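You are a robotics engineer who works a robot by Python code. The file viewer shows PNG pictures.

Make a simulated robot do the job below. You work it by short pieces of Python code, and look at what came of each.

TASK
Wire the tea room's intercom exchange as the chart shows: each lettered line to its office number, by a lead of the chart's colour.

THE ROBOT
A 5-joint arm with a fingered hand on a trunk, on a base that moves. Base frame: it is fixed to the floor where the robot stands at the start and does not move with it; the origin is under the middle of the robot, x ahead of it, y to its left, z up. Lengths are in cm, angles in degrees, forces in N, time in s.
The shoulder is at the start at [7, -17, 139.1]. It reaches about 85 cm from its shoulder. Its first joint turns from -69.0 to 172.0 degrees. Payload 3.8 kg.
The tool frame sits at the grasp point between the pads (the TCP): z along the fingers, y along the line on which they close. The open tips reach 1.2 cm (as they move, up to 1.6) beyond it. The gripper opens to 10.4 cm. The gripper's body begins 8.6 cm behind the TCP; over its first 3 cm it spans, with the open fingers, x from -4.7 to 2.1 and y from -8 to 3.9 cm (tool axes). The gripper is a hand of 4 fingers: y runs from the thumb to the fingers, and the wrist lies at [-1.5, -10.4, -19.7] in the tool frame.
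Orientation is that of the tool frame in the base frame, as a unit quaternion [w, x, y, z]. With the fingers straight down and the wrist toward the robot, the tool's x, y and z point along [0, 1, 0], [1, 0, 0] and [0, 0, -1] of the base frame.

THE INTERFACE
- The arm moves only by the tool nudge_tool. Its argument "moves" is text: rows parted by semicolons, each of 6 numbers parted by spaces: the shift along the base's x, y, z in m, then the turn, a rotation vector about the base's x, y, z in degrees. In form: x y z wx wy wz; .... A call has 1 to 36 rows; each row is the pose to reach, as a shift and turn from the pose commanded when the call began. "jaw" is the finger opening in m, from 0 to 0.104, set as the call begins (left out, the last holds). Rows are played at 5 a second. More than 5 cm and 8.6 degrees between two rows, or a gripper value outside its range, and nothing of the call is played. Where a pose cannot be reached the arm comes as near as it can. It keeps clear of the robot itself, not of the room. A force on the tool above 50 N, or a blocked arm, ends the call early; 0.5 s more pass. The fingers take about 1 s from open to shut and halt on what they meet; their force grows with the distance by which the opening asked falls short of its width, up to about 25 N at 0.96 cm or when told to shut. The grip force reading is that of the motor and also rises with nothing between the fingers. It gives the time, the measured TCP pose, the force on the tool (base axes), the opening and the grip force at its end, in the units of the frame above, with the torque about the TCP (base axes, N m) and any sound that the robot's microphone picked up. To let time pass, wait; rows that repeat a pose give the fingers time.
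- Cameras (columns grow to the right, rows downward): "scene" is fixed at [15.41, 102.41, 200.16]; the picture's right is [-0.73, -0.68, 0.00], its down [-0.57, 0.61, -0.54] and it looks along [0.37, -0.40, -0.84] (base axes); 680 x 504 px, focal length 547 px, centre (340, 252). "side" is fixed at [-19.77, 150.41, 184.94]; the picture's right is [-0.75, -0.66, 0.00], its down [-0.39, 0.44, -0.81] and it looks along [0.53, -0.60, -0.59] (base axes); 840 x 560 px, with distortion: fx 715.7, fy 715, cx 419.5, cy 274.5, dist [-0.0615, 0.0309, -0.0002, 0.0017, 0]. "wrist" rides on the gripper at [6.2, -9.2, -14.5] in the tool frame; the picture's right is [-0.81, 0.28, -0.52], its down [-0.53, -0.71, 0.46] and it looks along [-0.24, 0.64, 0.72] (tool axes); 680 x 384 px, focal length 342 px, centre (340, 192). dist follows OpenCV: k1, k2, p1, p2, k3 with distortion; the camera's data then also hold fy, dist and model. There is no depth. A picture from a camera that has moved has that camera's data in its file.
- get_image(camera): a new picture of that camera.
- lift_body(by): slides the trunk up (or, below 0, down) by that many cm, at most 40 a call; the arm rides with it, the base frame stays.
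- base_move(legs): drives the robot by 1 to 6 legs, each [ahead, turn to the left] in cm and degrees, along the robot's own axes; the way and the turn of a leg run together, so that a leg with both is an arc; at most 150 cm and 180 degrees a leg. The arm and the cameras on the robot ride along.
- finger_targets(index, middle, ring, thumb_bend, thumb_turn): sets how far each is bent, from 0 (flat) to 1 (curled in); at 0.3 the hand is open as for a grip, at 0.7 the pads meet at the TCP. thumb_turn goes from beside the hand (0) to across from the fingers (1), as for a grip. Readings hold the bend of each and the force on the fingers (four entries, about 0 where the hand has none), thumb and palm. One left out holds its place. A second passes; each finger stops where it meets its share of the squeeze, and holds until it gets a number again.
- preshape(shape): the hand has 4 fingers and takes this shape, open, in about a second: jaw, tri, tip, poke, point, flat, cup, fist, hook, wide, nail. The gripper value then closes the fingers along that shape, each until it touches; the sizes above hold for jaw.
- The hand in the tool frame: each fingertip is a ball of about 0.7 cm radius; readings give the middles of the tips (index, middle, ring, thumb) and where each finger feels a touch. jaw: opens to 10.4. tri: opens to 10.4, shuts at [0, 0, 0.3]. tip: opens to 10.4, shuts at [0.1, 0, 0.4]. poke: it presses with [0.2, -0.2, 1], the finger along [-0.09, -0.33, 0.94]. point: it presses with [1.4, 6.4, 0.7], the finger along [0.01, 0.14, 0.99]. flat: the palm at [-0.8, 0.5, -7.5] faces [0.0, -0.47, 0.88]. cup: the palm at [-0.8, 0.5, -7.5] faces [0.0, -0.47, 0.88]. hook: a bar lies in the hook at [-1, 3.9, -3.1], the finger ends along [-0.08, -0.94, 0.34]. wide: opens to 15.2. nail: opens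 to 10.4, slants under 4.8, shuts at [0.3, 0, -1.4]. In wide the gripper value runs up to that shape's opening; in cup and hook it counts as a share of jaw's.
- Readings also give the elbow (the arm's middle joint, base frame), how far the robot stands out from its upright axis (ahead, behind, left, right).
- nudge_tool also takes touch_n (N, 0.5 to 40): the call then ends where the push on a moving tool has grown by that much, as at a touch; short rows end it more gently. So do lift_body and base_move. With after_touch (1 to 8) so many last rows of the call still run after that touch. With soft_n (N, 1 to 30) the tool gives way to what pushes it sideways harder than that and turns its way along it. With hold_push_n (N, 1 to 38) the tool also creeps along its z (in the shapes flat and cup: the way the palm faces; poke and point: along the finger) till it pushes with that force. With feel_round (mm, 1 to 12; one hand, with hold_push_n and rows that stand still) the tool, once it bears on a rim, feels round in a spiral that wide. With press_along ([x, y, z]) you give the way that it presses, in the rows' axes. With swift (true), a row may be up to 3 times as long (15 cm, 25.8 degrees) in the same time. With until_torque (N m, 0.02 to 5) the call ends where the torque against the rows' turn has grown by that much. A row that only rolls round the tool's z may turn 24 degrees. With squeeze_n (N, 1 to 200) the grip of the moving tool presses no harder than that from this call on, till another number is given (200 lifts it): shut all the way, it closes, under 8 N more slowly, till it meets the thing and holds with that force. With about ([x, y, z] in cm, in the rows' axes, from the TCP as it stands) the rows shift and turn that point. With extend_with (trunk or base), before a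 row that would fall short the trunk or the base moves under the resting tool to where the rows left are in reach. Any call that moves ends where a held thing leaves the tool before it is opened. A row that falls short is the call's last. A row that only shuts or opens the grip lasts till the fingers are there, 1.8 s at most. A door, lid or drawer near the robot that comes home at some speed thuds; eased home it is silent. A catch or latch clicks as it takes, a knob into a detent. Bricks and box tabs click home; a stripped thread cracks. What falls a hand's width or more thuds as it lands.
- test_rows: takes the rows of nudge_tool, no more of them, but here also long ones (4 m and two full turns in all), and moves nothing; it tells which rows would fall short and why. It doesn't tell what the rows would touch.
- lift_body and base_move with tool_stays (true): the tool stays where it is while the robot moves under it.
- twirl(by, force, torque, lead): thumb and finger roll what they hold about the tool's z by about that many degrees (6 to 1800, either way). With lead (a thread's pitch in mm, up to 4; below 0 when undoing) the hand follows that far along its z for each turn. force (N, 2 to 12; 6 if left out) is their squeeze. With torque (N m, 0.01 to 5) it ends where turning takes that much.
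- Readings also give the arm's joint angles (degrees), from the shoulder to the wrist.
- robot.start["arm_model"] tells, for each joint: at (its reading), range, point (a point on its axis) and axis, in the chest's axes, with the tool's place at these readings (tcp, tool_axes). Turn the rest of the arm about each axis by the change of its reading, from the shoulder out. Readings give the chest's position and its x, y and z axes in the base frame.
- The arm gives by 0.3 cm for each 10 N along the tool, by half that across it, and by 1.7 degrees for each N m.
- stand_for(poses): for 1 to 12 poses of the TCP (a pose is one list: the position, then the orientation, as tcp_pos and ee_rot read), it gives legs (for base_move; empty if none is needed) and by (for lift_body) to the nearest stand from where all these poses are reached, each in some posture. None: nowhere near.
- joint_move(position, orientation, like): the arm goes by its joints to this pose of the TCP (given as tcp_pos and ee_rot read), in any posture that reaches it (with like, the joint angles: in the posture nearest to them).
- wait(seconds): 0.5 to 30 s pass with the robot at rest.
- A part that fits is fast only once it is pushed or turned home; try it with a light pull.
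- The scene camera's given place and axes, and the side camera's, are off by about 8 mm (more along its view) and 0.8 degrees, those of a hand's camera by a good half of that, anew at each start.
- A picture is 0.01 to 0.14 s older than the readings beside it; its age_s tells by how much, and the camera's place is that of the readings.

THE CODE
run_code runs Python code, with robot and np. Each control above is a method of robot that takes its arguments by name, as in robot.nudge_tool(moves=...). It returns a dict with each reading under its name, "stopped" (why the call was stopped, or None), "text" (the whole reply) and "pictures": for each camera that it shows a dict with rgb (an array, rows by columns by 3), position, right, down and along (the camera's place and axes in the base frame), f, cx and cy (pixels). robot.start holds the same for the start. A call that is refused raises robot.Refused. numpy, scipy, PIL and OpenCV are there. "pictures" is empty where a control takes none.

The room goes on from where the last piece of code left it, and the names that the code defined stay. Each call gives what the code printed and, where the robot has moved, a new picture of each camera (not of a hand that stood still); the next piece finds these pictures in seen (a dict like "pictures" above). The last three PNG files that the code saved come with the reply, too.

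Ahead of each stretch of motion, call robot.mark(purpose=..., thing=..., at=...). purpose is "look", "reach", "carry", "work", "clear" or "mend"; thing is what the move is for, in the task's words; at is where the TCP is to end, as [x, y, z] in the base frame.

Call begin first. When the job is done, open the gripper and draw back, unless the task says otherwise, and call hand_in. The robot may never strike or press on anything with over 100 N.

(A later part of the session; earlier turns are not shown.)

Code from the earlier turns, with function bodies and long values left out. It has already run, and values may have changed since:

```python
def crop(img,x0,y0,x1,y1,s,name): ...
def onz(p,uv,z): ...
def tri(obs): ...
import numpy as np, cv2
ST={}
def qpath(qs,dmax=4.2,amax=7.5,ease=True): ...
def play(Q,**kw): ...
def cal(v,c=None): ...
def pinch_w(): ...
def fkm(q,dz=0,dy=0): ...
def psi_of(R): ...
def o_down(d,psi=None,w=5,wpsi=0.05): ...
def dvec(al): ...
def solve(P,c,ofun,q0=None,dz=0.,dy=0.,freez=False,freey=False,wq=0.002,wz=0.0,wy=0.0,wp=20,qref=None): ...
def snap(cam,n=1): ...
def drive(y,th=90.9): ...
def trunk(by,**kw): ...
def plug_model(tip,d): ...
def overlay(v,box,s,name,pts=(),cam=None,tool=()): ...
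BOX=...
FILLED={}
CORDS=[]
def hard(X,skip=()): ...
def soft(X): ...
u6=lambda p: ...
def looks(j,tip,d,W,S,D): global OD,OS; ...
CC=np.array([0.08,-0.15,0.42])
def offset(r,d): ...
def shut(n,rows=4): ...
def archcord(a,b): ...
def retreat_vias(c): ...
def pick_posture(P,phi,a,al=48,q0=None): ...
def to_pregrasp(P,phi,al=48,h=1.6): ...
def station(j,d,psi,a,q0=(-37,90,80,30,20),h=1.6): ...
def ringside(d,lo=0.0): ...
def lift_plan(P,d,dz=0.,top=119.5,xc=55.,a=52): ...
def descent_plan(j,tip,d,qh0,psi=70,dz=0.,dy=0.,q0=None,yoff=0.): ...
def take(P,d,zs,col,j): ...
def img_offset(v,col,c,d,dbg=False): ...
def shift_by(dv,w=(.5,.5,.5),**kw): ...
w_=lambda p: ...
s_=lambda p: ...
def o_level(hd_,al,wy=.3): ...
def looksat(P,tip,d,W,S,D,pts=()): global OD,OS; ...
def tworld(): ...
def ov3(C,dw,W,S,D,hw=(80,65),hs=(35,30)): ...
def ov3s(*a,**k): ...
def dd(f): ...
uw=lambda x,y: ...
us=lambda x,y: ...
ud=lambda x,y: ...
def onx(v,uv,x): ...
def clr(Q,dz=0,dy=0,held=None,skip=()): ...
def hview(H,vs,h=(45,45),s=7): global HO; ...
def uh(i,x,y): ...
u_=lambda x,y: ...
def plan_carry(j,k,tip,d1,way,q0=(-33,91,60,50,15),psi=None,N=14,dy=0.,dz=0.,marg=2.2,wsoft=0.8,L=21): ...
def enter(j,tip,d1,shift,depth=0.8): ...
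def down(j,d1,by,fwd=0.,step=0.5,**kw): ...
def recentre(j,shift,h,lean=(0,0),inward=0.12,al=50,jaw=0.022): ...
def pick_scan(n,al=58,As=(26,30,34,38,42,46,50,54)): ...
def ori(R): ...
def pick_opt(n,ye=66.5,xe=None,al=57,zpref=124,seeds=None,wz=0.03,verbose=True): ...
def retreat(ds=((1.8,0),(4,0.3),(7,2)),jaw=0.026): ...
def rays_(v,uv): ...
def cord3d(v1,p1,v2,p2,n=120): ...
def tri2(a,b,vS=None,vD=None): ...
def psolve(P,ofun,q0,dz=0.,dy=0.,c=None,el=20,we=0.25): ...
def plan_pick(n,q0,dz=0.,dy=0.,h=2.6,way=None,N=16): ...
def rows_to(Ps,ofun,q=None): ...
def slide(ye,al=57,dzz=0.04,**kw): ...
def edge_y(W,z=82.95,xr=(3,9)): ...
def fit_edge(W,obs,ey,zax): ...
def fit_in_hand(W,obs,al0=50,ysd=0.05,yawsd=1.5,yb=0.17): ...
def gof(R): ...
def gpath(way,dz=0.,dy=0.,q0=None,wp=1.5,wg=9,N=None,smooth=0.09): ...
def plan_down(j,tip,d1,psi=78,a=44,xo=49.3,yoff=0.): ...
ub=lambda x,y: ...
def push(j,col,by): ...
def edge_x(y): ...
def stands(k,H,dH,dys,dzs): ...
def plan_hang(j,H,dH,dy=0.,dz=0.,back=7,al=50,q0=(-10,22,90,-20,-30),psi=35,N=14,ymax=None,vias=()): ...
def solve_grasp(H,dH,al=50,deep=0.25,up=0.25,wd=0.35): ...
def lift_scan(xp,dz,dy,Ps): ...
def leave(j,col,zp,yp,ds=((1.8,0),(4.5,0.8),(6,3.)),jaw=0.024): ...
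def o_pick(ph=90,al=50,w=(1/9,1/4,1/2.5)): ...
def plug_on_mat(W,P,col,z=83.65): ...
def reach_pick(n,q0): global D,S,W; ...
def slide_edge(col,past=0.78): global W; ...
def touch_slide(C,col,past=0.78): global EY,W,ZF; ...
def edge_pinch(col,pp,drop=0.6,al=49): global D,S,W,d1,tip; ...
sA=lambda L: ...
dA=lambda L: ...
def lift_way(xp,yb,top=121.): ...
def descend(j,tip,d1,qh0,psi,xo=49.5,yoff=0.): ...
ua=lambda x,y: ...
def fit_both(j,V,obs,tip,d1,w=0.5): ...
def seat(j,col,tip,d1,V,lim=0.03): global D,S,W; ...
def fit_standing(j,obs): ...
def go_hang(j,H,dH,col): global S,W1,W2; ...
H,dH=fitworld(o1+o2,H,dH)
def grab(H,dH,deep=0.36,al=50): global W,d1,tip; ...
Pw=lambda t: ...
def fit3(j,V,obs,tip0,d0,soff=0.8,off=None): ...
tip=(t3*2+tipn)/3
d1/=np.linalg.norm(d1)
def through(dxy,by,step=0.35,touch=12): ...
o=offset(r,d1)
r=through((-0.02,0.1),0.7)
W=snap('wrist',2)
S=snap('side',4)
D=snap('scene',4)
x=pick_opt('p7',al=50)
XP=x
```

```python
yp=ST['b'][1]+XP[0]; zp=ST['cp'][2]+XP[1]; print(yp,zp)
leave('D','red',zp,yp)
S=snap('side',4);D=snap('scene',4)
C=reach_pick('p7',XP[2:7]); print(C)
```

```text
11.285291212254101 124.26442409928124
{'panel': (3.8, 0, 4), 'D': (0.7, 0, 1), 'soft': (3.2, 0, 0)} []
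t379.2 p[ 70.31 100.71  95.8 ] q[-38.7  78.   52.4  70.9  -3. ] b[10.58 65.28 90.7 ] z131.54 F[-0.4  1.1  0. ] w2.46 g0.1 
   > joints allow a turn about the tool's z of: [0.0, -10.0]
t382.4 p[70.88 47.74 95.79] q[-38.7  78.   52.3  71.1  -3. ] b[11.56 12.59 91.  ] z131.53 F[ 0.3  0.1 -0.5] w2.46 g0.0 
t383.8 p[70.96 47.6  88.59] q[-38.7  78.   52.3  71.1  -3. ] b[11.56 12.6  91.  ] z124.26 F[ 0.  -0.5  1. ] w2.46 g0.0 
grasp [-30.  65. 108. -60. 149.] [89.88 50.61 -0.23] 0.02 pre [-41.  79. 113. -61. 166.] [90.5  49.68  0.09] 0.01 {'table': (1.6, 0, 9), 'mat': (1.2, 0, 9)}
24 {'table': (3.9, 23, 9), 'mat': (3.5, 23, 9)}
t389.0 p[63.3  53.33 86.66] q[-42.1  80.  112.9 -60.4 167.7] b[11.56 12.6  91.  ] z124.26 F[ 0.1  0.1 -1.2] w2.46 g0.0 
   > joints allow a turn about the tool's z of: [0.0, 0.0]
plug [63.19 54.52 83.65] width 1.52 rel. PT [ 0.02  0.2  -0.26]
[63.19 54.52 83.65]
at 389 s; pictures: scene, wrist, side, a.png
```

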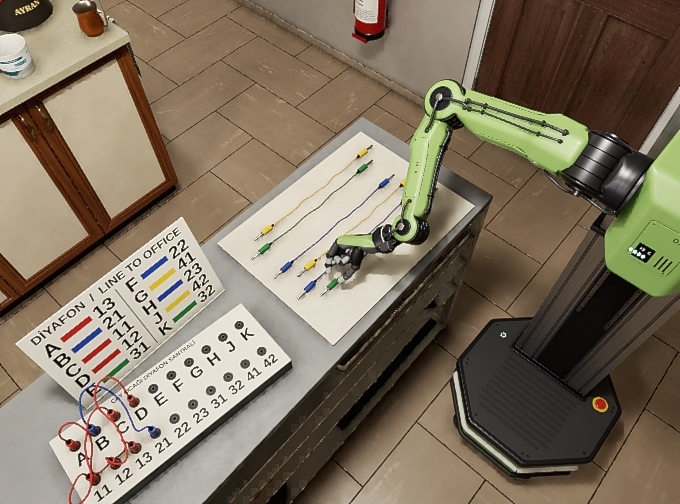

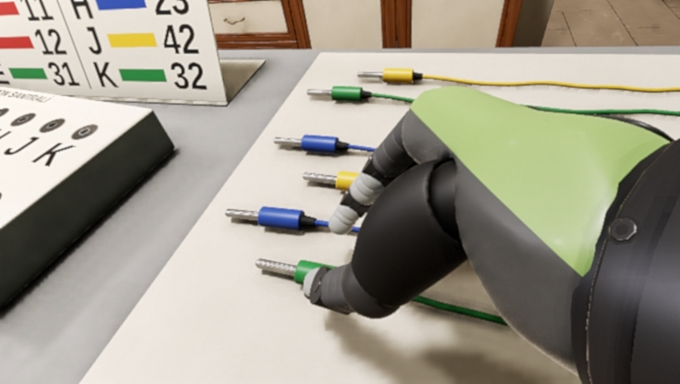

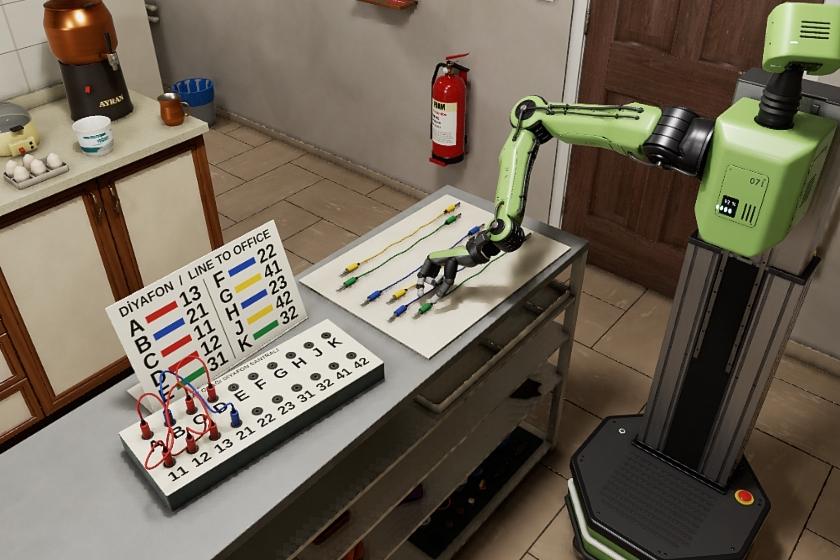

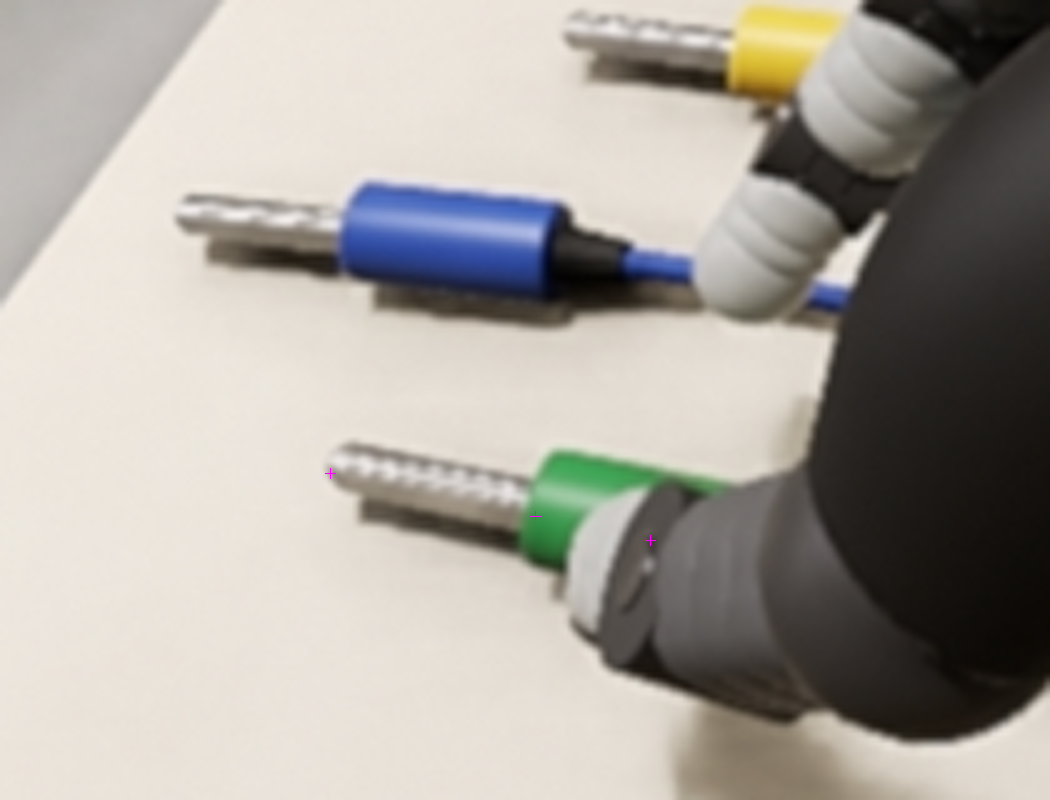

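```python
S_D,D_D=S,D
pp,cp=touch_slide(C,'green'); print(pp,cp)
```

```text
edge [65.95 65.86 65.89 65.92 65.86 65.92 65.92 67.21 65.86 65.89 65.86]
t391.0 p[63.1  54.05 84.13] q[-29.9  64.4 108.6 -61.1 147.1] b[11.56 12.6  91.  ] z124.25 F[-0.5 -0.5  0.4] w2.39 g0.0 STOP: stopped in row 5: the force on the tool changed by as much as was asked; the commanded pose now lies on the row's line, as far along as the tool got
   > touch: [-, -, -, [-0.51, -2.08, 1.18]]
   > joints allow a turn about the tool's z of: [0.0, 0.0]
   > stopped in row 5: the force on the tool changed by as much as was asked; the commanded pose now lies on the row's line, as far along as the tool got
t392.3 p[63.16 53.96 84.12] q[-30.2  64.6 108.7 -61.1 147.5] b[11.56 12.6  91.  ] z124.26 F[-0.7  0.5  1.1] w0.80 g2.7 
   > mean force: [-0.16, -0.1, 1.35]
   > touch: [[0.07, 0.72, 0.38], -, -, [-0.13, -0.85, 0.59]]
   > joints allow a turn about the tool's z of: [0.0, 0.0]
flat pinch [63.08 54.26 83.87] offset 0.36 [4.1, 0.1, 0.0, 0.0, 5.1, 0.0]
slide end [  4.  42.  89. -63. 112.] [90.39 52.04 -0.03] 0.0
t394.5 p[63.21 66.35 84.28] q[  4.4  42.2  88.6 -62.9 112. ] b[11.56 12.6  91.  ] z124.26 F[ 0.1 -0.1 -0.4] w0.76 g2.8 
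   > touch: [[0.06, 0.73, 0.49], -, -, [0.02, -0.79, 0.47]]
   > joints allow a turn about the tool's z of: [0.0, 0.0]
offset 0.15 [63.13 66.6  83.99] [3.8, 0.1, 0.0, 0.0, 3.8, 0.1]
edge [65.02 64.24 65.86 65.83 65.89]
plug [63.22 66.99 83.77] width 1.72 rel. PT [ 0.02  0.44 -0.3 ]
pinch past edge 0.72, centre past edge 1.04 z 84.06571956865524 83.84072188099135
0.7178970196404748 1.035680911924544
at 394 s; pictures: scene, wrist, side, a.png
```

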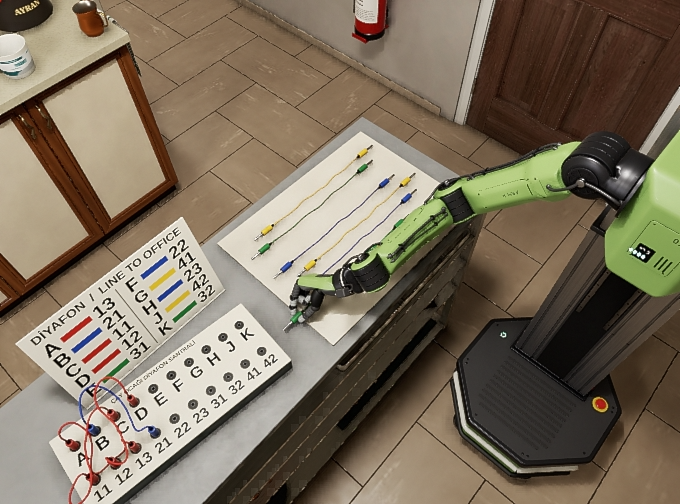

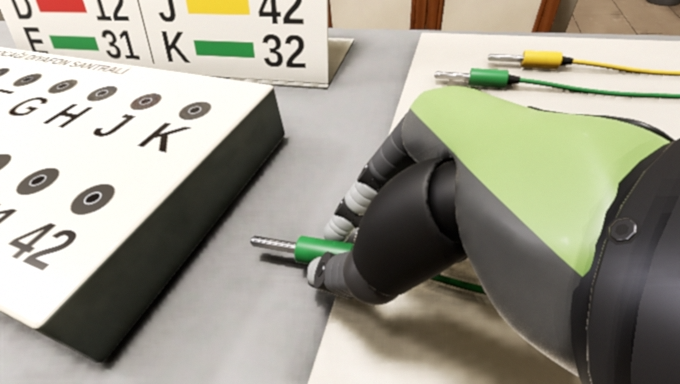

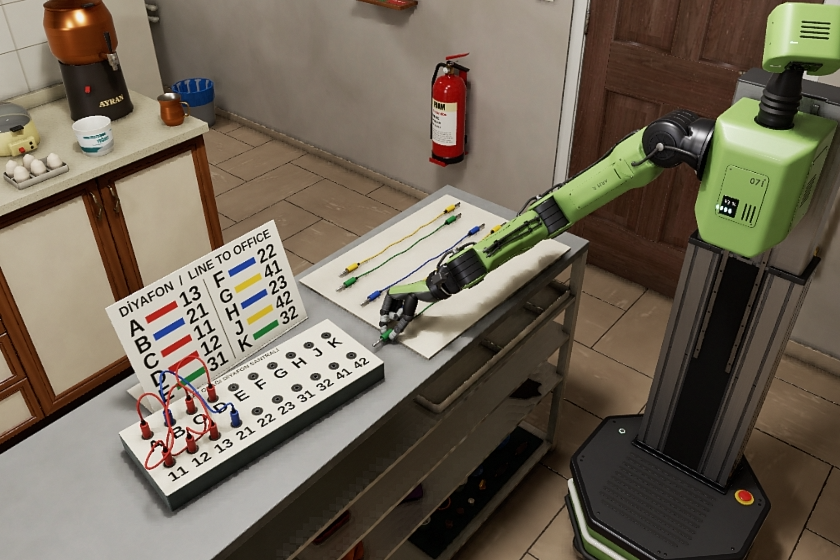

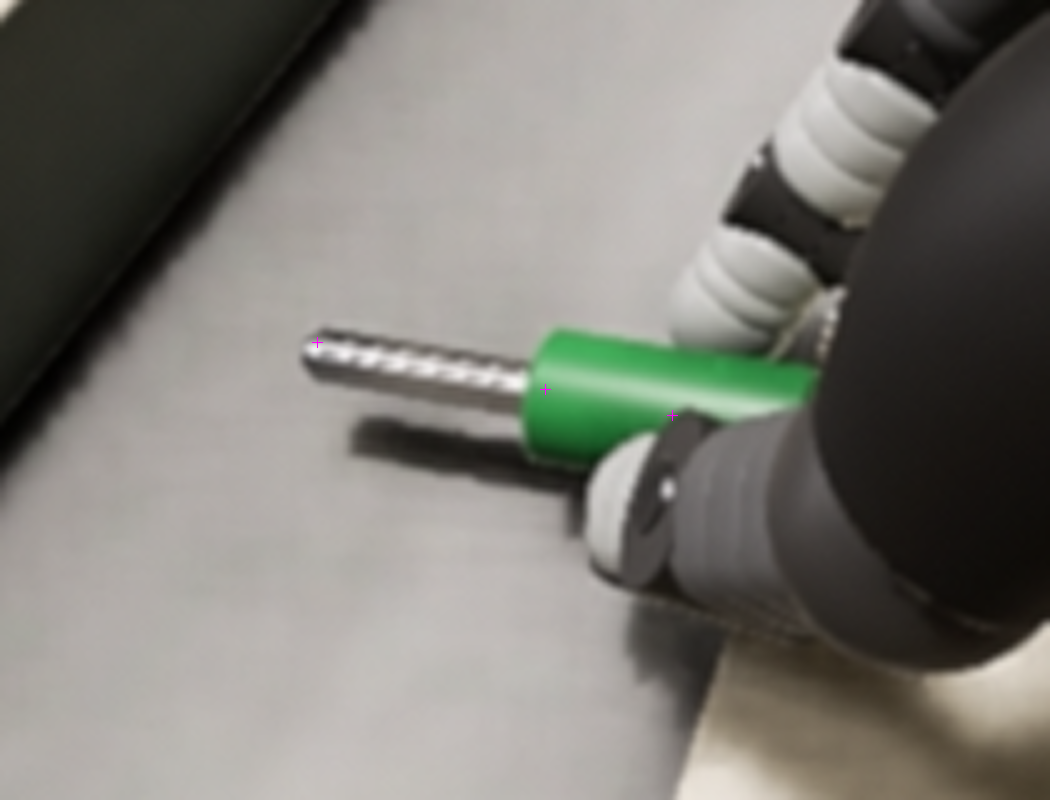

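```python
o=edge_pinch('green',pp,drop=0.52); print(o)
```

```text
[  2.  43.  88. -56. 114.] [92.67 49.08 -0.21] 0.08
t396.3 p[63.27 66.46 83.49] q[  1.9  43.   87.6 -55.9 114.4] b[11.56 12.6  91.  ] z124.26 F[0.  0.4 0.3] w1.91 g0.2 
   > joints allow a turn about the tool's z of: [0.0, 0.0]
t397.6 p[63.27 66.44 83.51] q[  1.8  43.   87.6 -56.  114.5] b[11.56 12.6  91.  ] z124.26 F[-0.8  0.5 -0.4] w0.52 g6.0 
   > mean force: [-0.04, -0.23, 0.17]
   > touch: [[0.24, 0.44, 0.33], -, -, [0.07, -0.89, 0.19]]
   > joints allow a turn about the tool's z of: [0.0, 0.0]
offset -0.37 [63.02 66.74 83.26] [92.65 49.   -0.14]
-0.3661425704926041
at 398 s; pictures: scene, wrist, side, a.png
```

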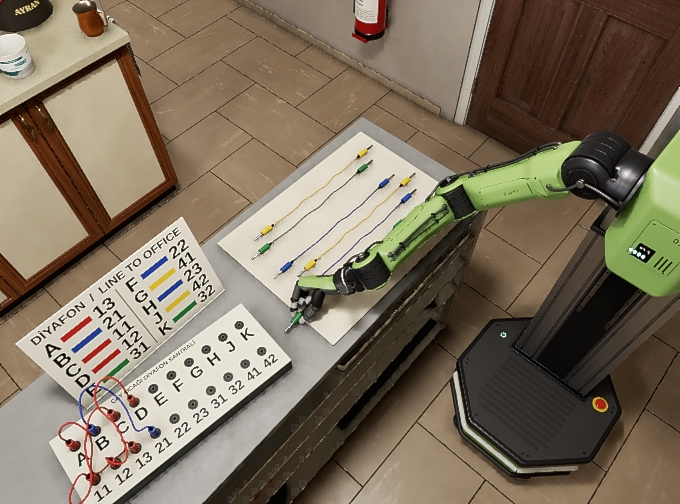

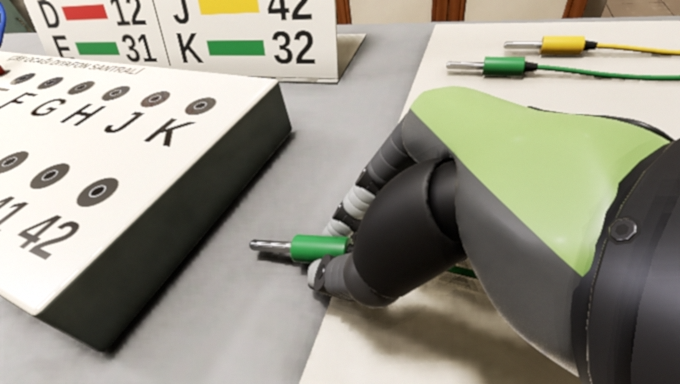

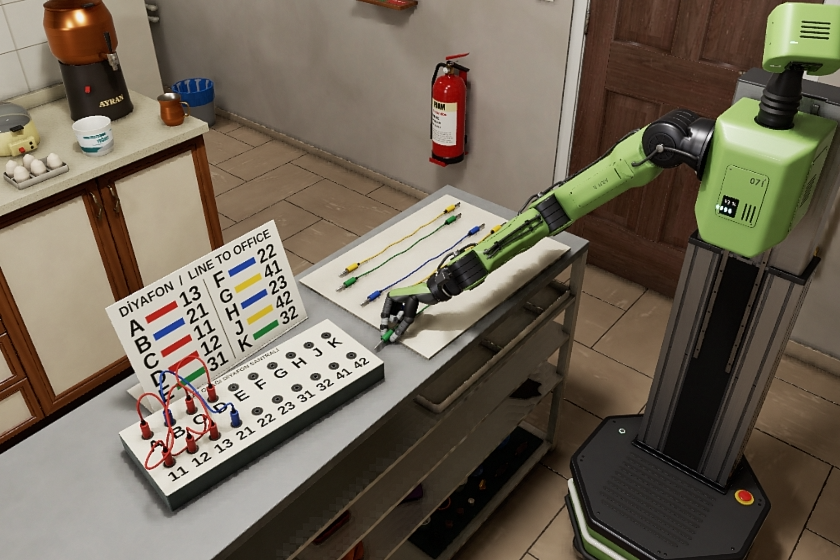

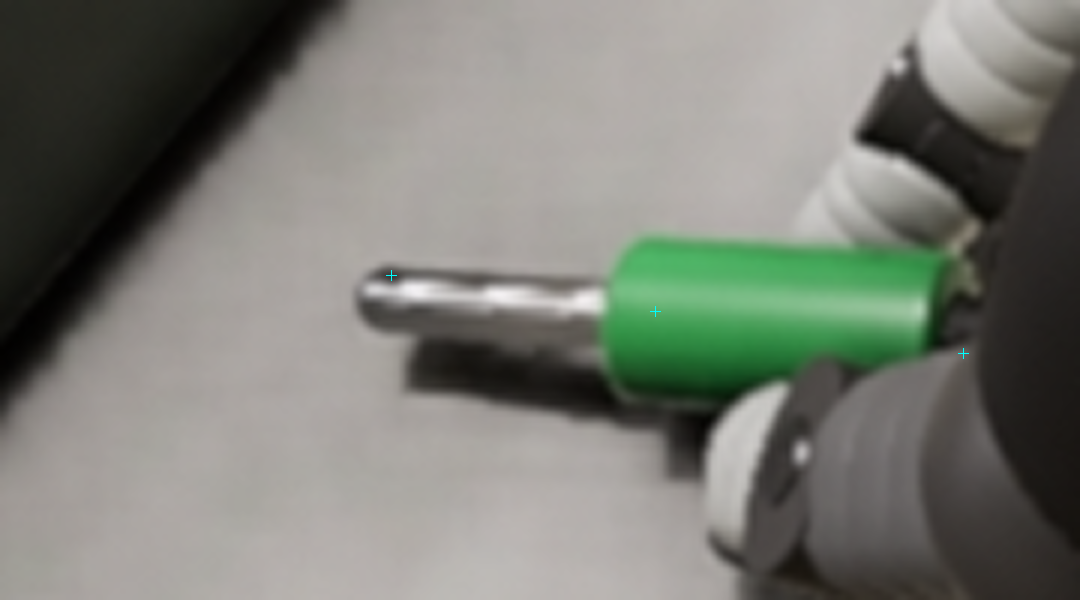

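```python
print(ST['tips'],ST['finger forces'],ST['bend'])
t,d=fit_in_hand(W,[(0.3,uw(388,297),0.5),(None,uw(580,311),0.4),(2.85,uw(632,318),0.8),(5.85,uw(935,330),2.0)],al0=42)
print(t,d)
for a in (36,40,44):
    for al in (52,):
        print(a,al,station('31',dvec(al),78,a))
```

```text
[[ 0.22  1.    0.49]
 [-0.79 -0.41 -5.31]
 [-2.56 -0.71 -6.08]
 [-0.08 -1.47  0.29]] [6.4, 0.1, 0.0, 0.0, 6.7, 0.0] [0.66, 0.97, 0.99, 0.67, 1.0]
alpha 43.8 yaw -2.0 along 0.50 offset -0.19 y -0.01 ct [ 0.07 -0.06  0.39] res [ 0.6 -0.1  0.2 -0.9 -0.6  0.2  0.8 -0.2 -1.4]
[ 3.56 -0.25  3.76] [ 0.69 -0.04  0.72]
36 52 (array([-42.84,  71.86,  72.71,  45.53, -11.53]), np.float64(132.44222942591023), np.float64(43.69584126252243), np.float64(0.003304004545313825))
40 52 (array([-40.35,  76.38,  74.94,  42.62,  -6.41]), np.float64(129.36779025131509), np.float64(39.69584126252243), np.float64(0.0021578053713553176))
44 52 (array([-37.6 ,  81.61,  76.65,  40.38,  -0.52]), np.float64(125.52832901869243), np.float64(35.69584126252243), np.float64(0.0012217022220349114))
at 398 s; pictures: none, as the robot has not moved
```

```python
tip,d1=t,d
dd(stands)
dH0=np.array([0,0,-1.]); print(dH if 'dH' in globals() else None, H)
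yb0=ST['b'][1]; z0=ST['cp'][2]
stands('E',np.array([46.3,93.0,69.5]),dH,[y-yb0 for y in (48,52,56,60)],[z-z0 for z in (124,128,132,136)])
```

```text
dys get_iter extended_ to L4 =dy 
 dzs get_iter extended_ to L3 =dz 
 solve + NULL H CC o_dir + NULL dvec + NULL 50 call dH 30 1 0.01 call (-23, 25, 110, -40, -27) dz, dy ('q0', 'dz', 'dy') call_kw unpack_se =q pop_top =_, c 
 'H %s psi %.0f c %.1f %s' np round + NULL|self q call astype + NULL|self int call psi_of + NULL fkm + NULL q, dz dy call 1 binary_su call c clr + NULL q build_lis dz, dy call build_tup % =s 
 solve + NULL PT k binary_su build_lis (0, 0, 6.3) list_exte + CC o_down + NULL dvec + NULL 50 call None 2 call (-33, 90, 60, 50, 15) dz, dy ('q0', 'dz', 'dy') call_kw unpack_se =q pop_top =_, c 
 s ' | %s %s psi %.0f c %.1f %s' k np round + NULL|self q call astype + NULL|self int call psi_of + NULL fkm + NULL q, dz dy call 1 binary_su call c clr + NULL q build_lis dz 4.8 - dy call build_tup % += =s 
 print + NULL dy, dz s call pop_top extended_ to L2 
 end_for pop_top extended_ to L1 
 end_for pop_top None
[-0.01 -0.   -1.  ] [ 45.84 116.52  68.94]
35.4 -0.2600000000000051 H [-16  24  92 -18 -36] psi 39 c 0.0 {'table': (1.0, 0, 4)} | E [-19  76  83  -3  16] psi 40 c 209.4 {'panel': (1.5, 0, 18)}
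35.4 3.739999999999995 H [-13  21  82 -11 -39] psi 38 c 0.0 {'table': (1.0, 0, 4)} | E [ 13  47  81 -57  -7] psi -5 c 0.0 {'panel': (2.0, 0, 2), 'D': (0.7, 0, 0), 'soft': (1.4, 0, 12)}
35.4 7.739999999999995 H [ -9  18  70  -3 -42] psi 38 c 0.0 {'table': (1.0, 0, 4)} | E [ 11  45  77 -48  -8] psi -1 c 0.0 {'panel': (2.0, 0, 2), 'D': (0.7, 0, 0), 'soft': (1.8, 0, 12)}
35.4 11.739999999999995 H [ -4  16  55   7 -45] psi 38 c 0.0 {'table': (1.1, 0, 4)} | E [ 10  43  70 -38 -11] psi 4 c 0.0 {'panel': (2.0, 0, 2), 'D': (0.7, 0, 0), 'soft': (2.2, 0, 12)}
39.4 -0.2600000000000051 H [-24  27  96 -14 -34] psi 42 c 0.0 {'table': (0.8, 0, 4)} | E [-32  88  69  32  18] psi 59 c 0.0 {'panel': (2.0, 0, 2)}
39.4 3.739999999999995 H [-20  23  86  -8 -38] psi 41 c 0.0 {'table': (0.9, 0, 4)} | E [-28  80  82   0  21] psi 38 c 6.8 {'panel': (2.0, 0, 4)}
39.4 7.739999999999995 H [-16  20  75   0 -41] psi 40 c 0.0 {'table': (0.9, 0, 4)} | E [  1  51  85 -51   1] psi -3 c 0.0 {'panel': (2.0, 0, 2), 'D': (0.7, 0, 0), 'soft': (1.6, 0, 12)}
39.4 11.739999999999995 H [-11  17  60   8 -43] psi 39 c 0.0 {'table': (1.0, 0, 4)} | E [ -1  49  79 -39  -2] psi 4 c 0.0 {'panel': (2.0, 0, 2), 'D': (0.7, 0, 0), 'soft': (2.3, 0, 12)}
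43.4 -0.2600000000000051 H [-31  31  98  -8 -32] psi 46 c 0.0 {'table': (0.6, 0, 4)} | E [-35  88  59  53  10] psi 73 c 0.0 {'panel': (2.0, 0, 2)}
43.4 3.739999999999995 H [-27  25  89  -3 -36] psi 44 c 0.0 {'table': (0.7, 0, 4)} | E [-34  83  65  39  10] psi 63 c 0.0 {'panel': (2.0, 0, 2)}
43.4 7.739999999999995 H [-22  21  78   3 -40] psi 42 c 0.0 {'table': (0.8, 0, 4)} | E [-32  76  73  19  12] psi 49 c 0.0 {'panel': (2.0, 0, 2)}
43.4 11.739999999999995 H [-17  18  64  11 -42] psi 41 c 0.0 {'table': (0.9, 0, 4)} | E [-16  58  85 -30   9] psi 12 c 0.0 {'panel': (2.0, 0, 2), 'D': (0.8, 0, 0), 'soft': (2.9, 0, 3)}
47.4 -0.2600000000000051 H [-38  35  99   0 -31] psi 52 c 0.0 {'table': (-1.0, 0, 17), 'mat': (3.7, 0, 22)} | E [-38  87  52  68   4] psi 82 c 0.0 {'panel': (2.0, 0, 2), 'chart': (2.9, 0, 17)}
47.4 3.739999999999995 H [-33  28  90   3 -36] psi 48 c 0.0 {'table': (0.3, 0, 17)} | E [-37  83  57  57   4] psi 74 c 0.0 {'panel': (2.0, 0, 2)}
47.4 7.739999999999995 H [-28  23  80   7 -39] psi 45 c 0.0 {'table': (0.6, 0, 4)} | E [-36  77  63  43   4] psi 64 c 0.0 {'panel': (2.0, 0, 2)}
47.4 11.739999999999995 H [-22  19  67  14 -42] psi 43 c 0.0 {'table': (0.8, 0, 4)} | E [-33  71  68  27   5] psi 52 c 0.0 {'panel': (2.0, 0, 2)}
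at 398 s; pictures: none, as the robot has not moved
```

```python
dd(hard)
S=snap('side',6);D=snap('scene',6)
crop(S['rgb'],300,260,600,560,4,'a.png'); crop(D['rgb'],230,200,500,504,4,'b.png')
```

```text
BOX values + NULL|self call get_iter b swap build_lis swap get_iter to L3 =b sdbox + NULL X build_lis b list_exte INTRINSIC_LIST_TO_TUPLE call_func list_appe to L2 end_for pop_top =D =b 
 D FILLED get_iter n swap build_lis swap get_iter to L9 =n, n skip contains_ to L8 to L6 sdseg + NULL X PT n binary_su build_lis (0, 0, 0.5) list_exte + PT n binary_su build_lis (0, 0, 3.6) list_exte + call 0.72 - list_appe to L6 end_for pop_top swap =n += =D 
 np min + NULL|self D 0 call return_va swap pop_top 
 swap =b reraise swap pop_top 
 swap =n reraise
at 398 s; pictures: a.png, b.png
```

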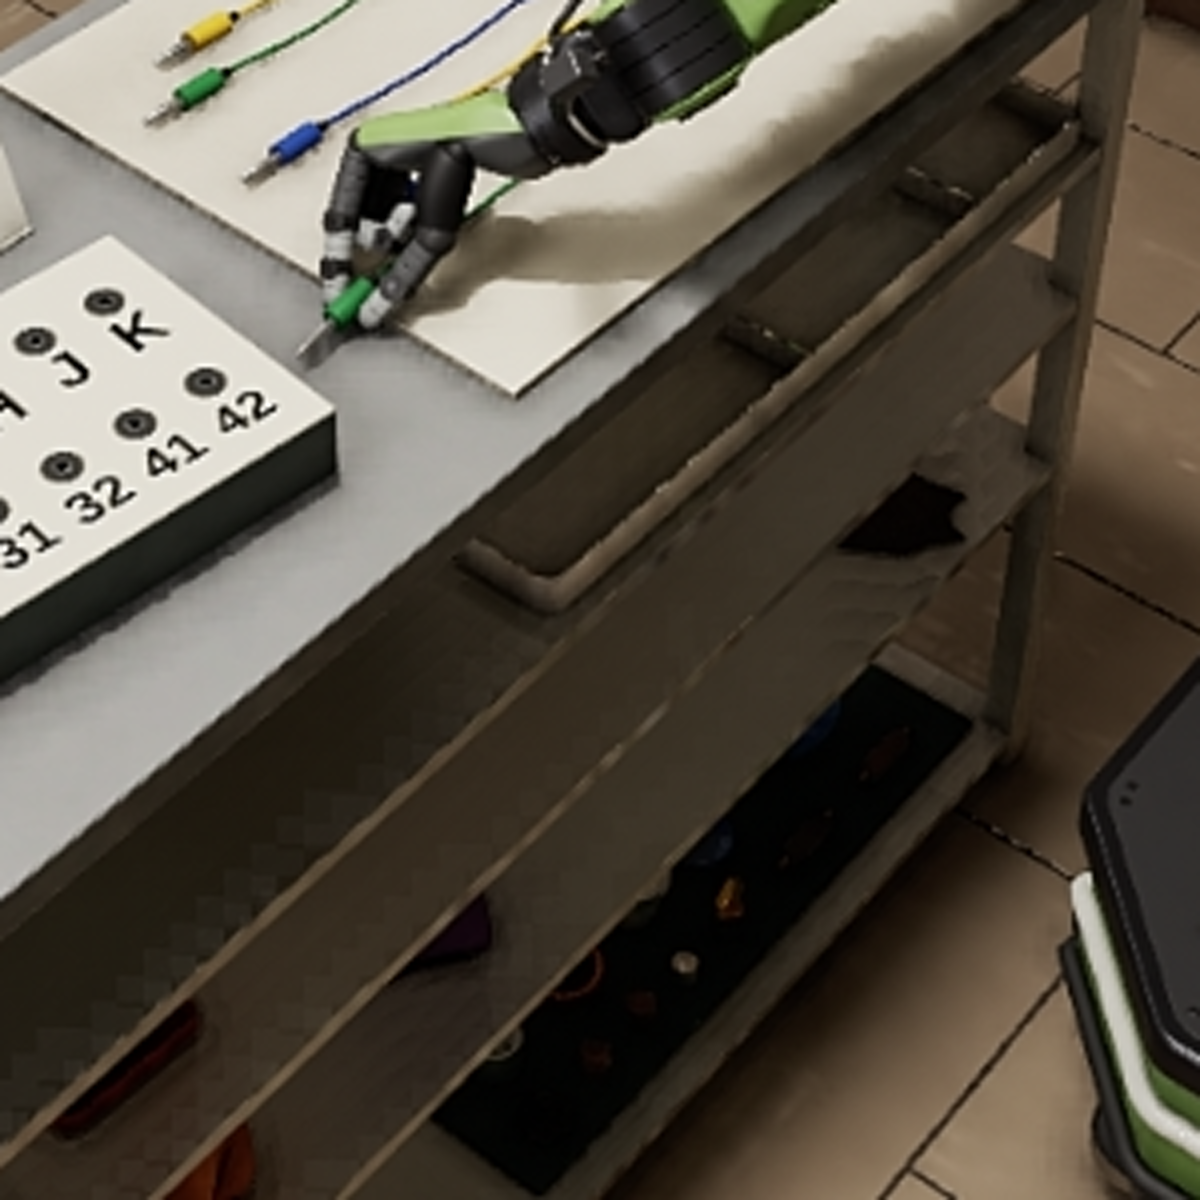

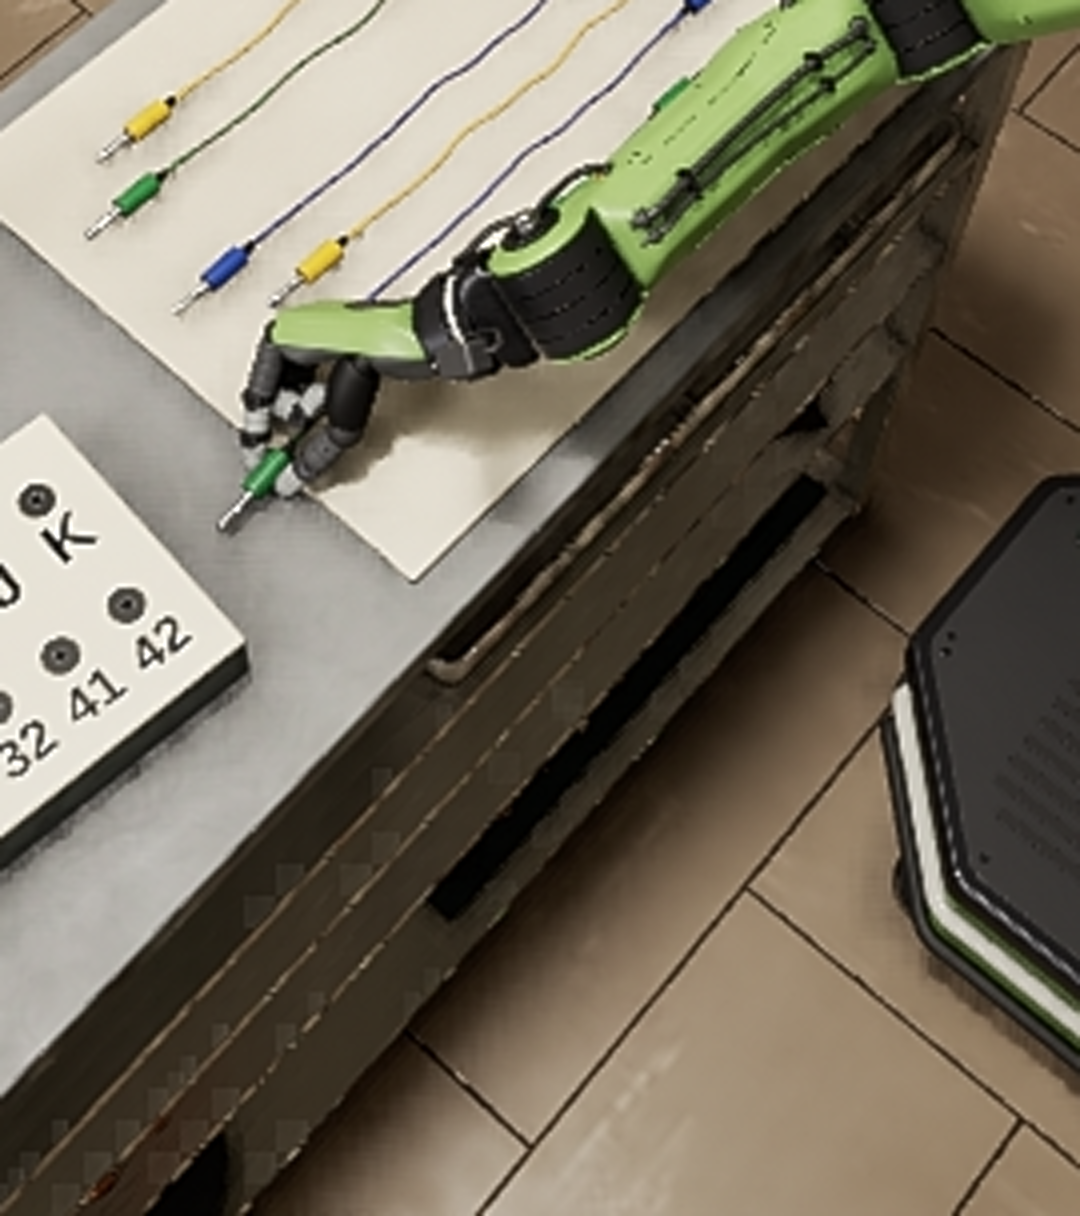

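```python
print(BOX)
def tr(a,b):
    return tri([(cal(S),np.array(a)),(cal(D),np.array(b))])
print(tr((300+550/4-.4,260+595/4-.4),(230+448/4-.4,200+673/4-.4)))
print(tr((300+1078/4-.4,260+130/4-.4),(230+950/4-.4,200+130/4-.4)))
for z in (70,72,74,76): print(z,onz(cal(S),np.array((300+475/4,260+555/4)),z),onz(cal(S),np.array((300+550/4,260+595/4)),z),onz(cal(S),np.array((300+800/4,260+375/4)),z))
```

```text
{'table': (array([73. , 80. , 41.3]), array([[ 1.  , -0.02,  0.  ],
       [ 0.02,  1.  ,  0.  ],
       [ 0.  ,  0.  ,  1.  ]]), array([23.9, 78. , 41.3])), 'mat': (array([72.8, 37.7, 82.8]), array([[1., 0., 0.],
       [0., 1., 0.],
       [0., 0., 1.]]), array([20.8, 28. ,  0.2])), 'panel': (array([67.05, 98.65, 84.9 ]), array([[ 0.99,  0.1 ,  0.  ],
       [-0.1 ,  0.99,  0.  ],
       [ 0.  ,  0.  ,  1.  ]]), array([ 9.5 , 23.9 ,  2.25])), 'chart': (array([86.2, 93. , 93.9]), array([[ 0.95, -0.02,  0.32],
       [ 0.02,  1.  ,  0.01],
       [-0.32,  0.  ,  0.95]]), array([ 0.7, 20.3, 12.4]))}
(array([51.21, 63.97, 66.98]), [np.float64(0.18694783296882497), np.float64(0.1556981589465948)])
(array([52.67,  6.18, 65.64]), [np.float64(1.0705283871593518), np.float64(0.9910364079162851)])
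70 [[54.3 66.6 70. ]] [[49.23 66.18 70.  ]] [[49.42 42.83 70.  ]]
72 [[53.02 68.05 72.  ]] [[48.03 67.64 72.  ]] [[48.22 44.69 72.  ]]
74 [[51.73 69.5  74.  ]] [[46.83 69.09 74.  ]] [[47.02 46.56 74.  ]]
76 [[50.44 70.95 76.  ]] [[45.63 70.55 76.  ]] [[45.81 48.42 76.  ]]
at 398 s; pictures: none, as the robot has not moved
```

```python
dd(gpath)
for ps in (70,78,85): print(ps,station('31',dvec(52),ps,36.3))
def lift_way2(xp,yb,a,top=121.):
    ye=yb+a; f=lambda s:66.5+(ye-66.5)*s
    return [((xp-0.3,f(0.08),101.5),(-0.33,0.08,0.92),(-20,65,55,-5,125)),
            ((xp-1,f(0.25),108.5),(0.02,0.2,0.95),(-45,95,55,30,95)),
            ((xp-2.5,f(0.48),115),(0.35,0.25,0.9),(-55,108,50,58,45)),
            (((xp-2.5+50)/2+1,f(0.75),top-0.5),(0.62,0.2,0.76),(-50,112,58,75,5)),
            ((50,ye,top-1),(0.76,0.15,0.63),(-50,118,75,80,-20))]
dz=137-ST['cp'][2]; xp=pinch_w()[0]
K=gpath(lift_way2(xp,ST['b'][1],39),dz=dz)
for q in K:
    p,R=fkm(q,dz); print(np.round(q),np.round(p+R@CC,1),np.round(R.T@[0,0,-1.],2),'psi %.0f'%psi_of(R))
Q=qpath(K,dmax=4,amax=8.4,ease=False); print(len(Q),clr(Q,dz,0,tip))
```

```text
dz dy q0 wp wg smooth Gs P n 
 q0 to L1 ST 'q' binary_su to L2 q0 =q0 
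 np array + NULL|self way get_iter w swap build_lis swap get_iter to L5 =w, w 0 binary_su list_appe to L4 end_for pop_top swap =w float call =P np array + NULL|self way get_iter w swap build_lis swap get_iter to L9 =w np array + NULL|self w 1 binary_su call np linalg norm + NULL|self w 1 binary_su call / list_appe to L8 end_for pop_top swap =w call =Gs len + NULL way call =n 
 np array + NULL|self way get_iter w swap build_lis swap get_iter to L13 =w, w 2 binary_su list_appe to L12 end_for pop_top swap =w float call =init 
 Gs P dy dz n q0 smooth wg wp build_tup <code object res at 0x55af13c29ec0, file "code163", line 7> make_func closure =res 
 np tile + NULL|self QLO n call =lo np tile + NULL|self QHI n call =hi 
 least_squares + NULL res np clip + NULL|self init ravel + NULL|self call lo 0.1 + hi 0.1 - call lo, hi build_tup ('bounds',) call_kw =s 
 np array + NULL|self q0 call build_lis list + NULL s x reshape + NULL|self n 5 call call + return_va swap pop_top 
 swap =w reraise swap pop_top 
 swap =w reraise swap pop_top 
 swap =w reraise copy_free 
 x reshape + NULL|self n 5 call =K np vstack + NULL|self q0 K build_lis call =F fkv + NULL K dz dy call unpack_se =p, R =_ 
 R None None build_sli 2 None None build_sli build_tup binary_su unary_neg =g np full + NULL|self n 1 build_tup wp call =w, w -1 copy copy binary_su 2 *= swap swap store_sub np full + NULL|self n 1 build_tup wg 1.0 * call =wg_, wg_ -1 copy copy binary_su 2 *= swap swap store_sub 
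 np r_ p, R CC @ + P - w * ravel + NULL|self call g Gs - wg_ * ravel + NULL|self call np diff + NULL|self F 0 ('axis',) call_kw WJ * 0.03 * ravel + NULL|self call np diff + NULL|self F 2 0 ('axis',) call_kw WJ * smooth * ravel + NULL|self call build_tup binary_su return_va
70 (array([-40.42,  66.91,  75.14,  36.64, -11.13]), np.float64(134.664650471893), np.float64(43.39584126252243), np.float64(0.0031629040811967054))
78 (array([-42.66,  72.17,  72.89,  45.29, -11.17]), np.float64(132.2346043505126), np.float64(43.39584126252243), np.float64(0.0032117419839989164))
85 (array([-44.31,  76.6 ,  70.49,  53.04, -11.63]), np.float64(130.00200081295358), np.float64(43.39584126252243), np.float64(0.0037096184726265213))
[  2.  43.  88. -56. 114.] [63.1 66.8 96. ] [-0.66  0.    0.75] psi 93
[-21.  70.  90. -13. 107.] [ 62.8  64.  102.2] [-0.48 -0.36  0.8 ] psi 110
[-38. 103.  78.  31.  77.] [ 62.1  62.3 108.5] [ 0.14 -0.21  0.97] psi 90
[-46. 117.  62.  75.  30.] [ 60.5  59.8 114.8] [ 0.38 -0.02  0.92] psi 100
[-47. 119.  57. 102. -10.] [ 56.2  55.8 120.3] [ 0.69 -0.03  0.73] psi 141
[-48. 118.  68. 107. -31.] [ 50.   52.1 119.8] [ 0.87 -0.02  0.49] psi 158
31 {}
at 398 s; pictures: none, as the robot has not moved
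```

```python
yb=ST['b'][1]
for a in (38,44,50):
  for z in (106,112,118):
    q,_,_,c=solve(np.array([50,yb+a,z]),CC,o_down(dvec(50),None,2),q0=(-45,110,70,70,-20),dz=dz)
    print(a,z,np.round(q),'psi %.0f c %.1f'%(psi_of(fkm(q)[1]),c))
```

```text
38 106 [-57. 111.  78.  78. -27.] psi 140 c 0.0
38 112 [-61. 121.  67. 100. -35.] psi 160 c 44.0
38 118 [-52. 118.  68. 107. -26.] psi 161 c 192.6
44 106 [-43.  99.  88.  54.  -6.] psi 111 c 0.0
44 112 [-43. 109.  81.  73.  -9.] psi 127 c 0.0
44 118 [-41. 116.  74.  88. -11.] psi 139 c 0.0
50 106 [-33.  90. 109.   2.  13.] psi 71 c 1.0
50 112 [-34. 102.  92.  44.   8.] psi 101 c 0.0
50 118 [-30. 108.  85.  61.   9.] psi 112 c 0.0
at 398 s; pictures: none, as the robot has not moved
```

```python
qh0,zh,_,c=station('31',dvec(52),76,39.8); print(qh0,zh)
zt=zh+4.8; dz=zt-ST['cp'][2]
def lift_way2(xp,yb,a,z0,top=120.):
    ye=yb+a; f=lambda s:66.5+(ye-66.5)*s
    zs=np.linspace(z0,top,5)
    return [((xp-0.3,f(0.1),zs[1]),(-0.33,0.08,0.92),(-20,65,55,-5,125)),
            ((xp-1,f(0.3),zs[2]+0.5),(0.02,0.15,0.95),(-40,95,65,30,85)),
            ((xp-2.5,f(0.5),zs[3]+0.5),(0.35,0.15,0.9),(-45,108,60,58,40)),
            (((xp-2.5+50)/2+1,f(0.75),top-0.7),(0.62,0.1,0.76),(-42,112,62,78,5)),
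            ((50,ye,top-1),(0.76,0.05,0.63),(-40,116,74,85,-10))]
K=gpath(lift_way2(xp,ST['b'][1],46,pinch_w()[2]+dz),dz=dz)
for q in K:
    p,R=fkm(q,dz); print(np.round(q),np.round(p+R@CC,1),np.round(R.T@[0,0,-1.],2),'psi %.0f'%psi_of(R))
Q=qpath(K,dmax=4,amax=8.4,ease=False); print(len(Q),clr(Q,dz,0,tip))
```

```text
[-40.06  74.91  75.63  40.38  -6.62] 130.14512952740978
[  2.  43.  88. -56. 114.] [63.1 66.8 93.9] [-0.66  0.    0.75] psi 93
[-21.  70.  91. -14. 109.] [ 62.8  64.6 101. ] [-0.49 -0.36  0.79] psi 109
[-36. 103.  80.  25.  84.] [ 62.1  63.7 107.5] [ 0.1  -0.25  0.96] psi 93
[-43. 119.  65.  65.  40.] [ 60.5  62.8 113.9] [0.37 0.02 0.93] psi 84
[-47. 126.  57.  94.  -2.] [ 56.2  60.7 119.2] [0.57 0.09 0.82] psi 127
[-55. 133.  57. 107. -35.] [ 50.   58.5 119. ] [0.73 0.11 0.68] psi 161
32 {}
at 398 s; pictures: none, as the robot has not moved
```

```python
K=gpath(lift_way2(xp,ST['b'][1],48,pinch_w()[2]+dz,top=117.5),dz=dz,wg=7)
for q in K:
    p,R=fkm(q,dz); print(np.round(q),np.round(p+R@CC,1),np.round(R.T@[0,0,-1.],2),'psi %.0f'%psi_of(R))
Q=qpath(K,dmax=4,amax=8.4,ease=False); print(len(Q),clr(Q,dz,0,tip))
```

```text
[  2.  43.  88. -56. 114.] [63.1 66.8 93.9] [-0.66  0.    0.75] psi 93
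[-17.  65.  91. -19. 104.] [ 62.8  65.2 100.2] [-0.5  -0.38  0.78] psi 105
[-31.  93.  85.  15.  81.] [ 62.1  64.3 106.3] [ 0.09 -0.37  0.92] psi 92
[-37. 110.  74.  49.  49.] [ 60.5  63.8 112. ] [ 0.42 -0.1   0.9 ] psi 82
[-37. 115.  71.  71.  19.] [ 56.2  62.4 116.6] [0.6  0.01 0.8 ] psi 107
[-37. 116.  78.  75.  -5.] [ 50.   60.5 116.5] [0.74 0.1  0.66] psi 125
27 {}
at 398 s; pictures: none, as the robot has not moved
```

```python
robot.mark(purpose='carry',thing='green lead, to office 31',at=[63.0,92.3,94.0])
r=trunk(dz); 
r=play(Q); print(offset(r,d1))
W=snap('wrist',2); overlay(W,(190,195,370,295),6,'a.png',tool=plug_model(tip,d1));
```

```text
t399.4 p[63.31 66.41 94.19] q[  1.9  43.2  88.  -56.3 114.5] b[11.56 12.6  91.  ] z134.70 F[-0.2 -0.8 -0.4] w0.52 g5.7 
   > touch: [[0.23, 0.53, 0.29], -, -, [0.09, -0.88, 0.29]]
t405.2 p[ 49.96  60.07 116.56] q[-36.9 116.2  78.4  75.4  -4.9] b[11.56 12.6  91.  ] z134.73 F[ 0.   0.4 -1.4] w0.51 g5.4 
   > touch: [[0.24, 0.49, 0.33], -, -, [0.11, -0.92, 0.13]]
   > joints allow a turn about the tool's z of: [0.0, 0.0]
-0.4909567308289674
at 405 s; pictures: scene, wrist, side, a.png
```

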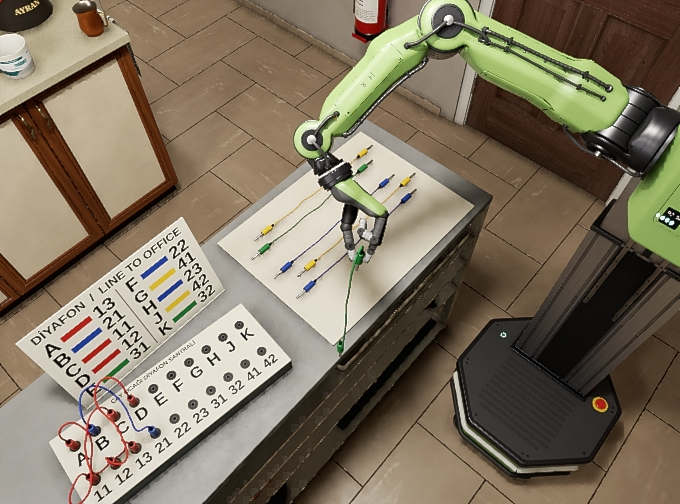

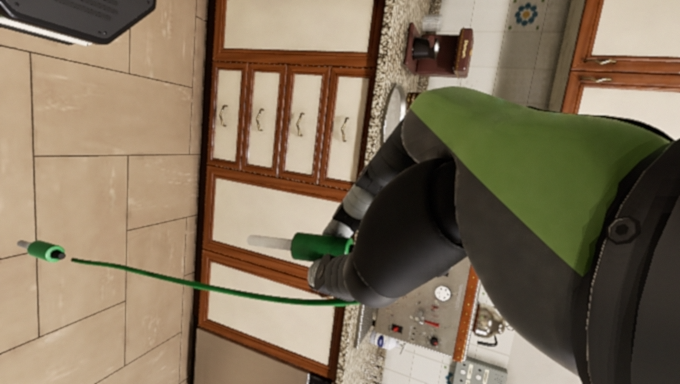

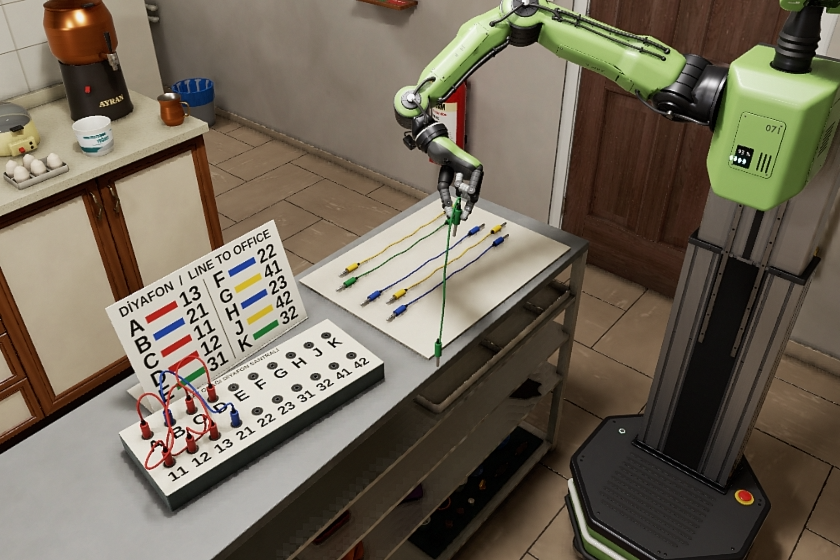

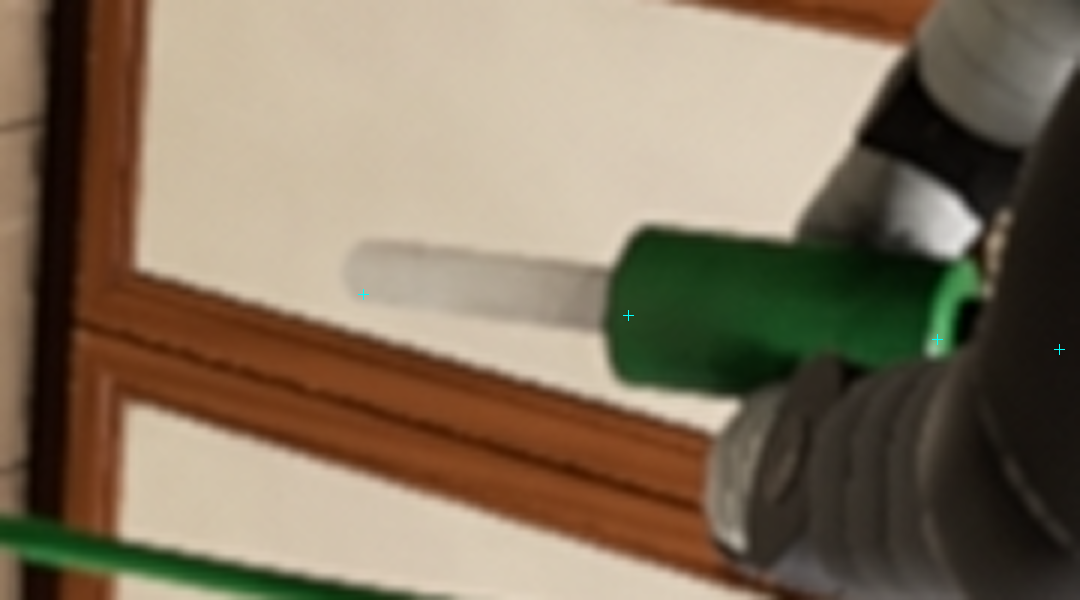

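```python
tip,d1=fit_in_hand(W,[(0.3,uw(375,271),0.5),(None,uw(580,296),0.4),(2.85,uw(636,303),0.8),(5.85,uw(958,335),1.5)],al0=49)
r=drive(52.5)
Q=descend('31',tip,d1,qh0,76)
for q in Q[::3]:
    p,R=fkm(q); print(np.round(q),np.round(p+R@CC,1),'psi %.0f'%psi_of(R))
```

```text
alpha 49.7 yaw -3.0 along 0.37 offset -0.35 y -0.02 ct [ 0.05 -0.1   0.39] res [ 0.7 -0.1 -0.1 -0.9 -0.2 -0.4  0.7 -0.4 -2. ]
t410.3 p[ 49.58  99.98 116.67] q[-36.9 116.2  78.2  75.5  -4.7] b[10.57 52.23 90.6 ] z134.80 F[-0.4 -0.2  0.2] w0.51 g5.4 
   > touch: [[0.19, 0.53, 0.23], -, -, [0.15, -0.82, 0.21]]
15 [-40.  76.  76.  41.  -2.] psi 77 {} home {'panel': (2.1, 0, 4)}
[-39. 117.  77.  77.  -9.] [ 49.6  99.5 115.2] psi 128
[-52. 115.  77.  78. -27.] [ 49.3  95.1 107.7] psi 137
[-53. 105.  79.  65. -27.] [ 52.9  93.3 101.6] psi 121
[-50.  93.  79.  55. -15.] [57.  92.4 98.1] psi 102
[-43.  81.  77.  48.  -4.] [60.4 92.6 95.8] psi 87
at 410 s; pictures: scene, wrist, side
```

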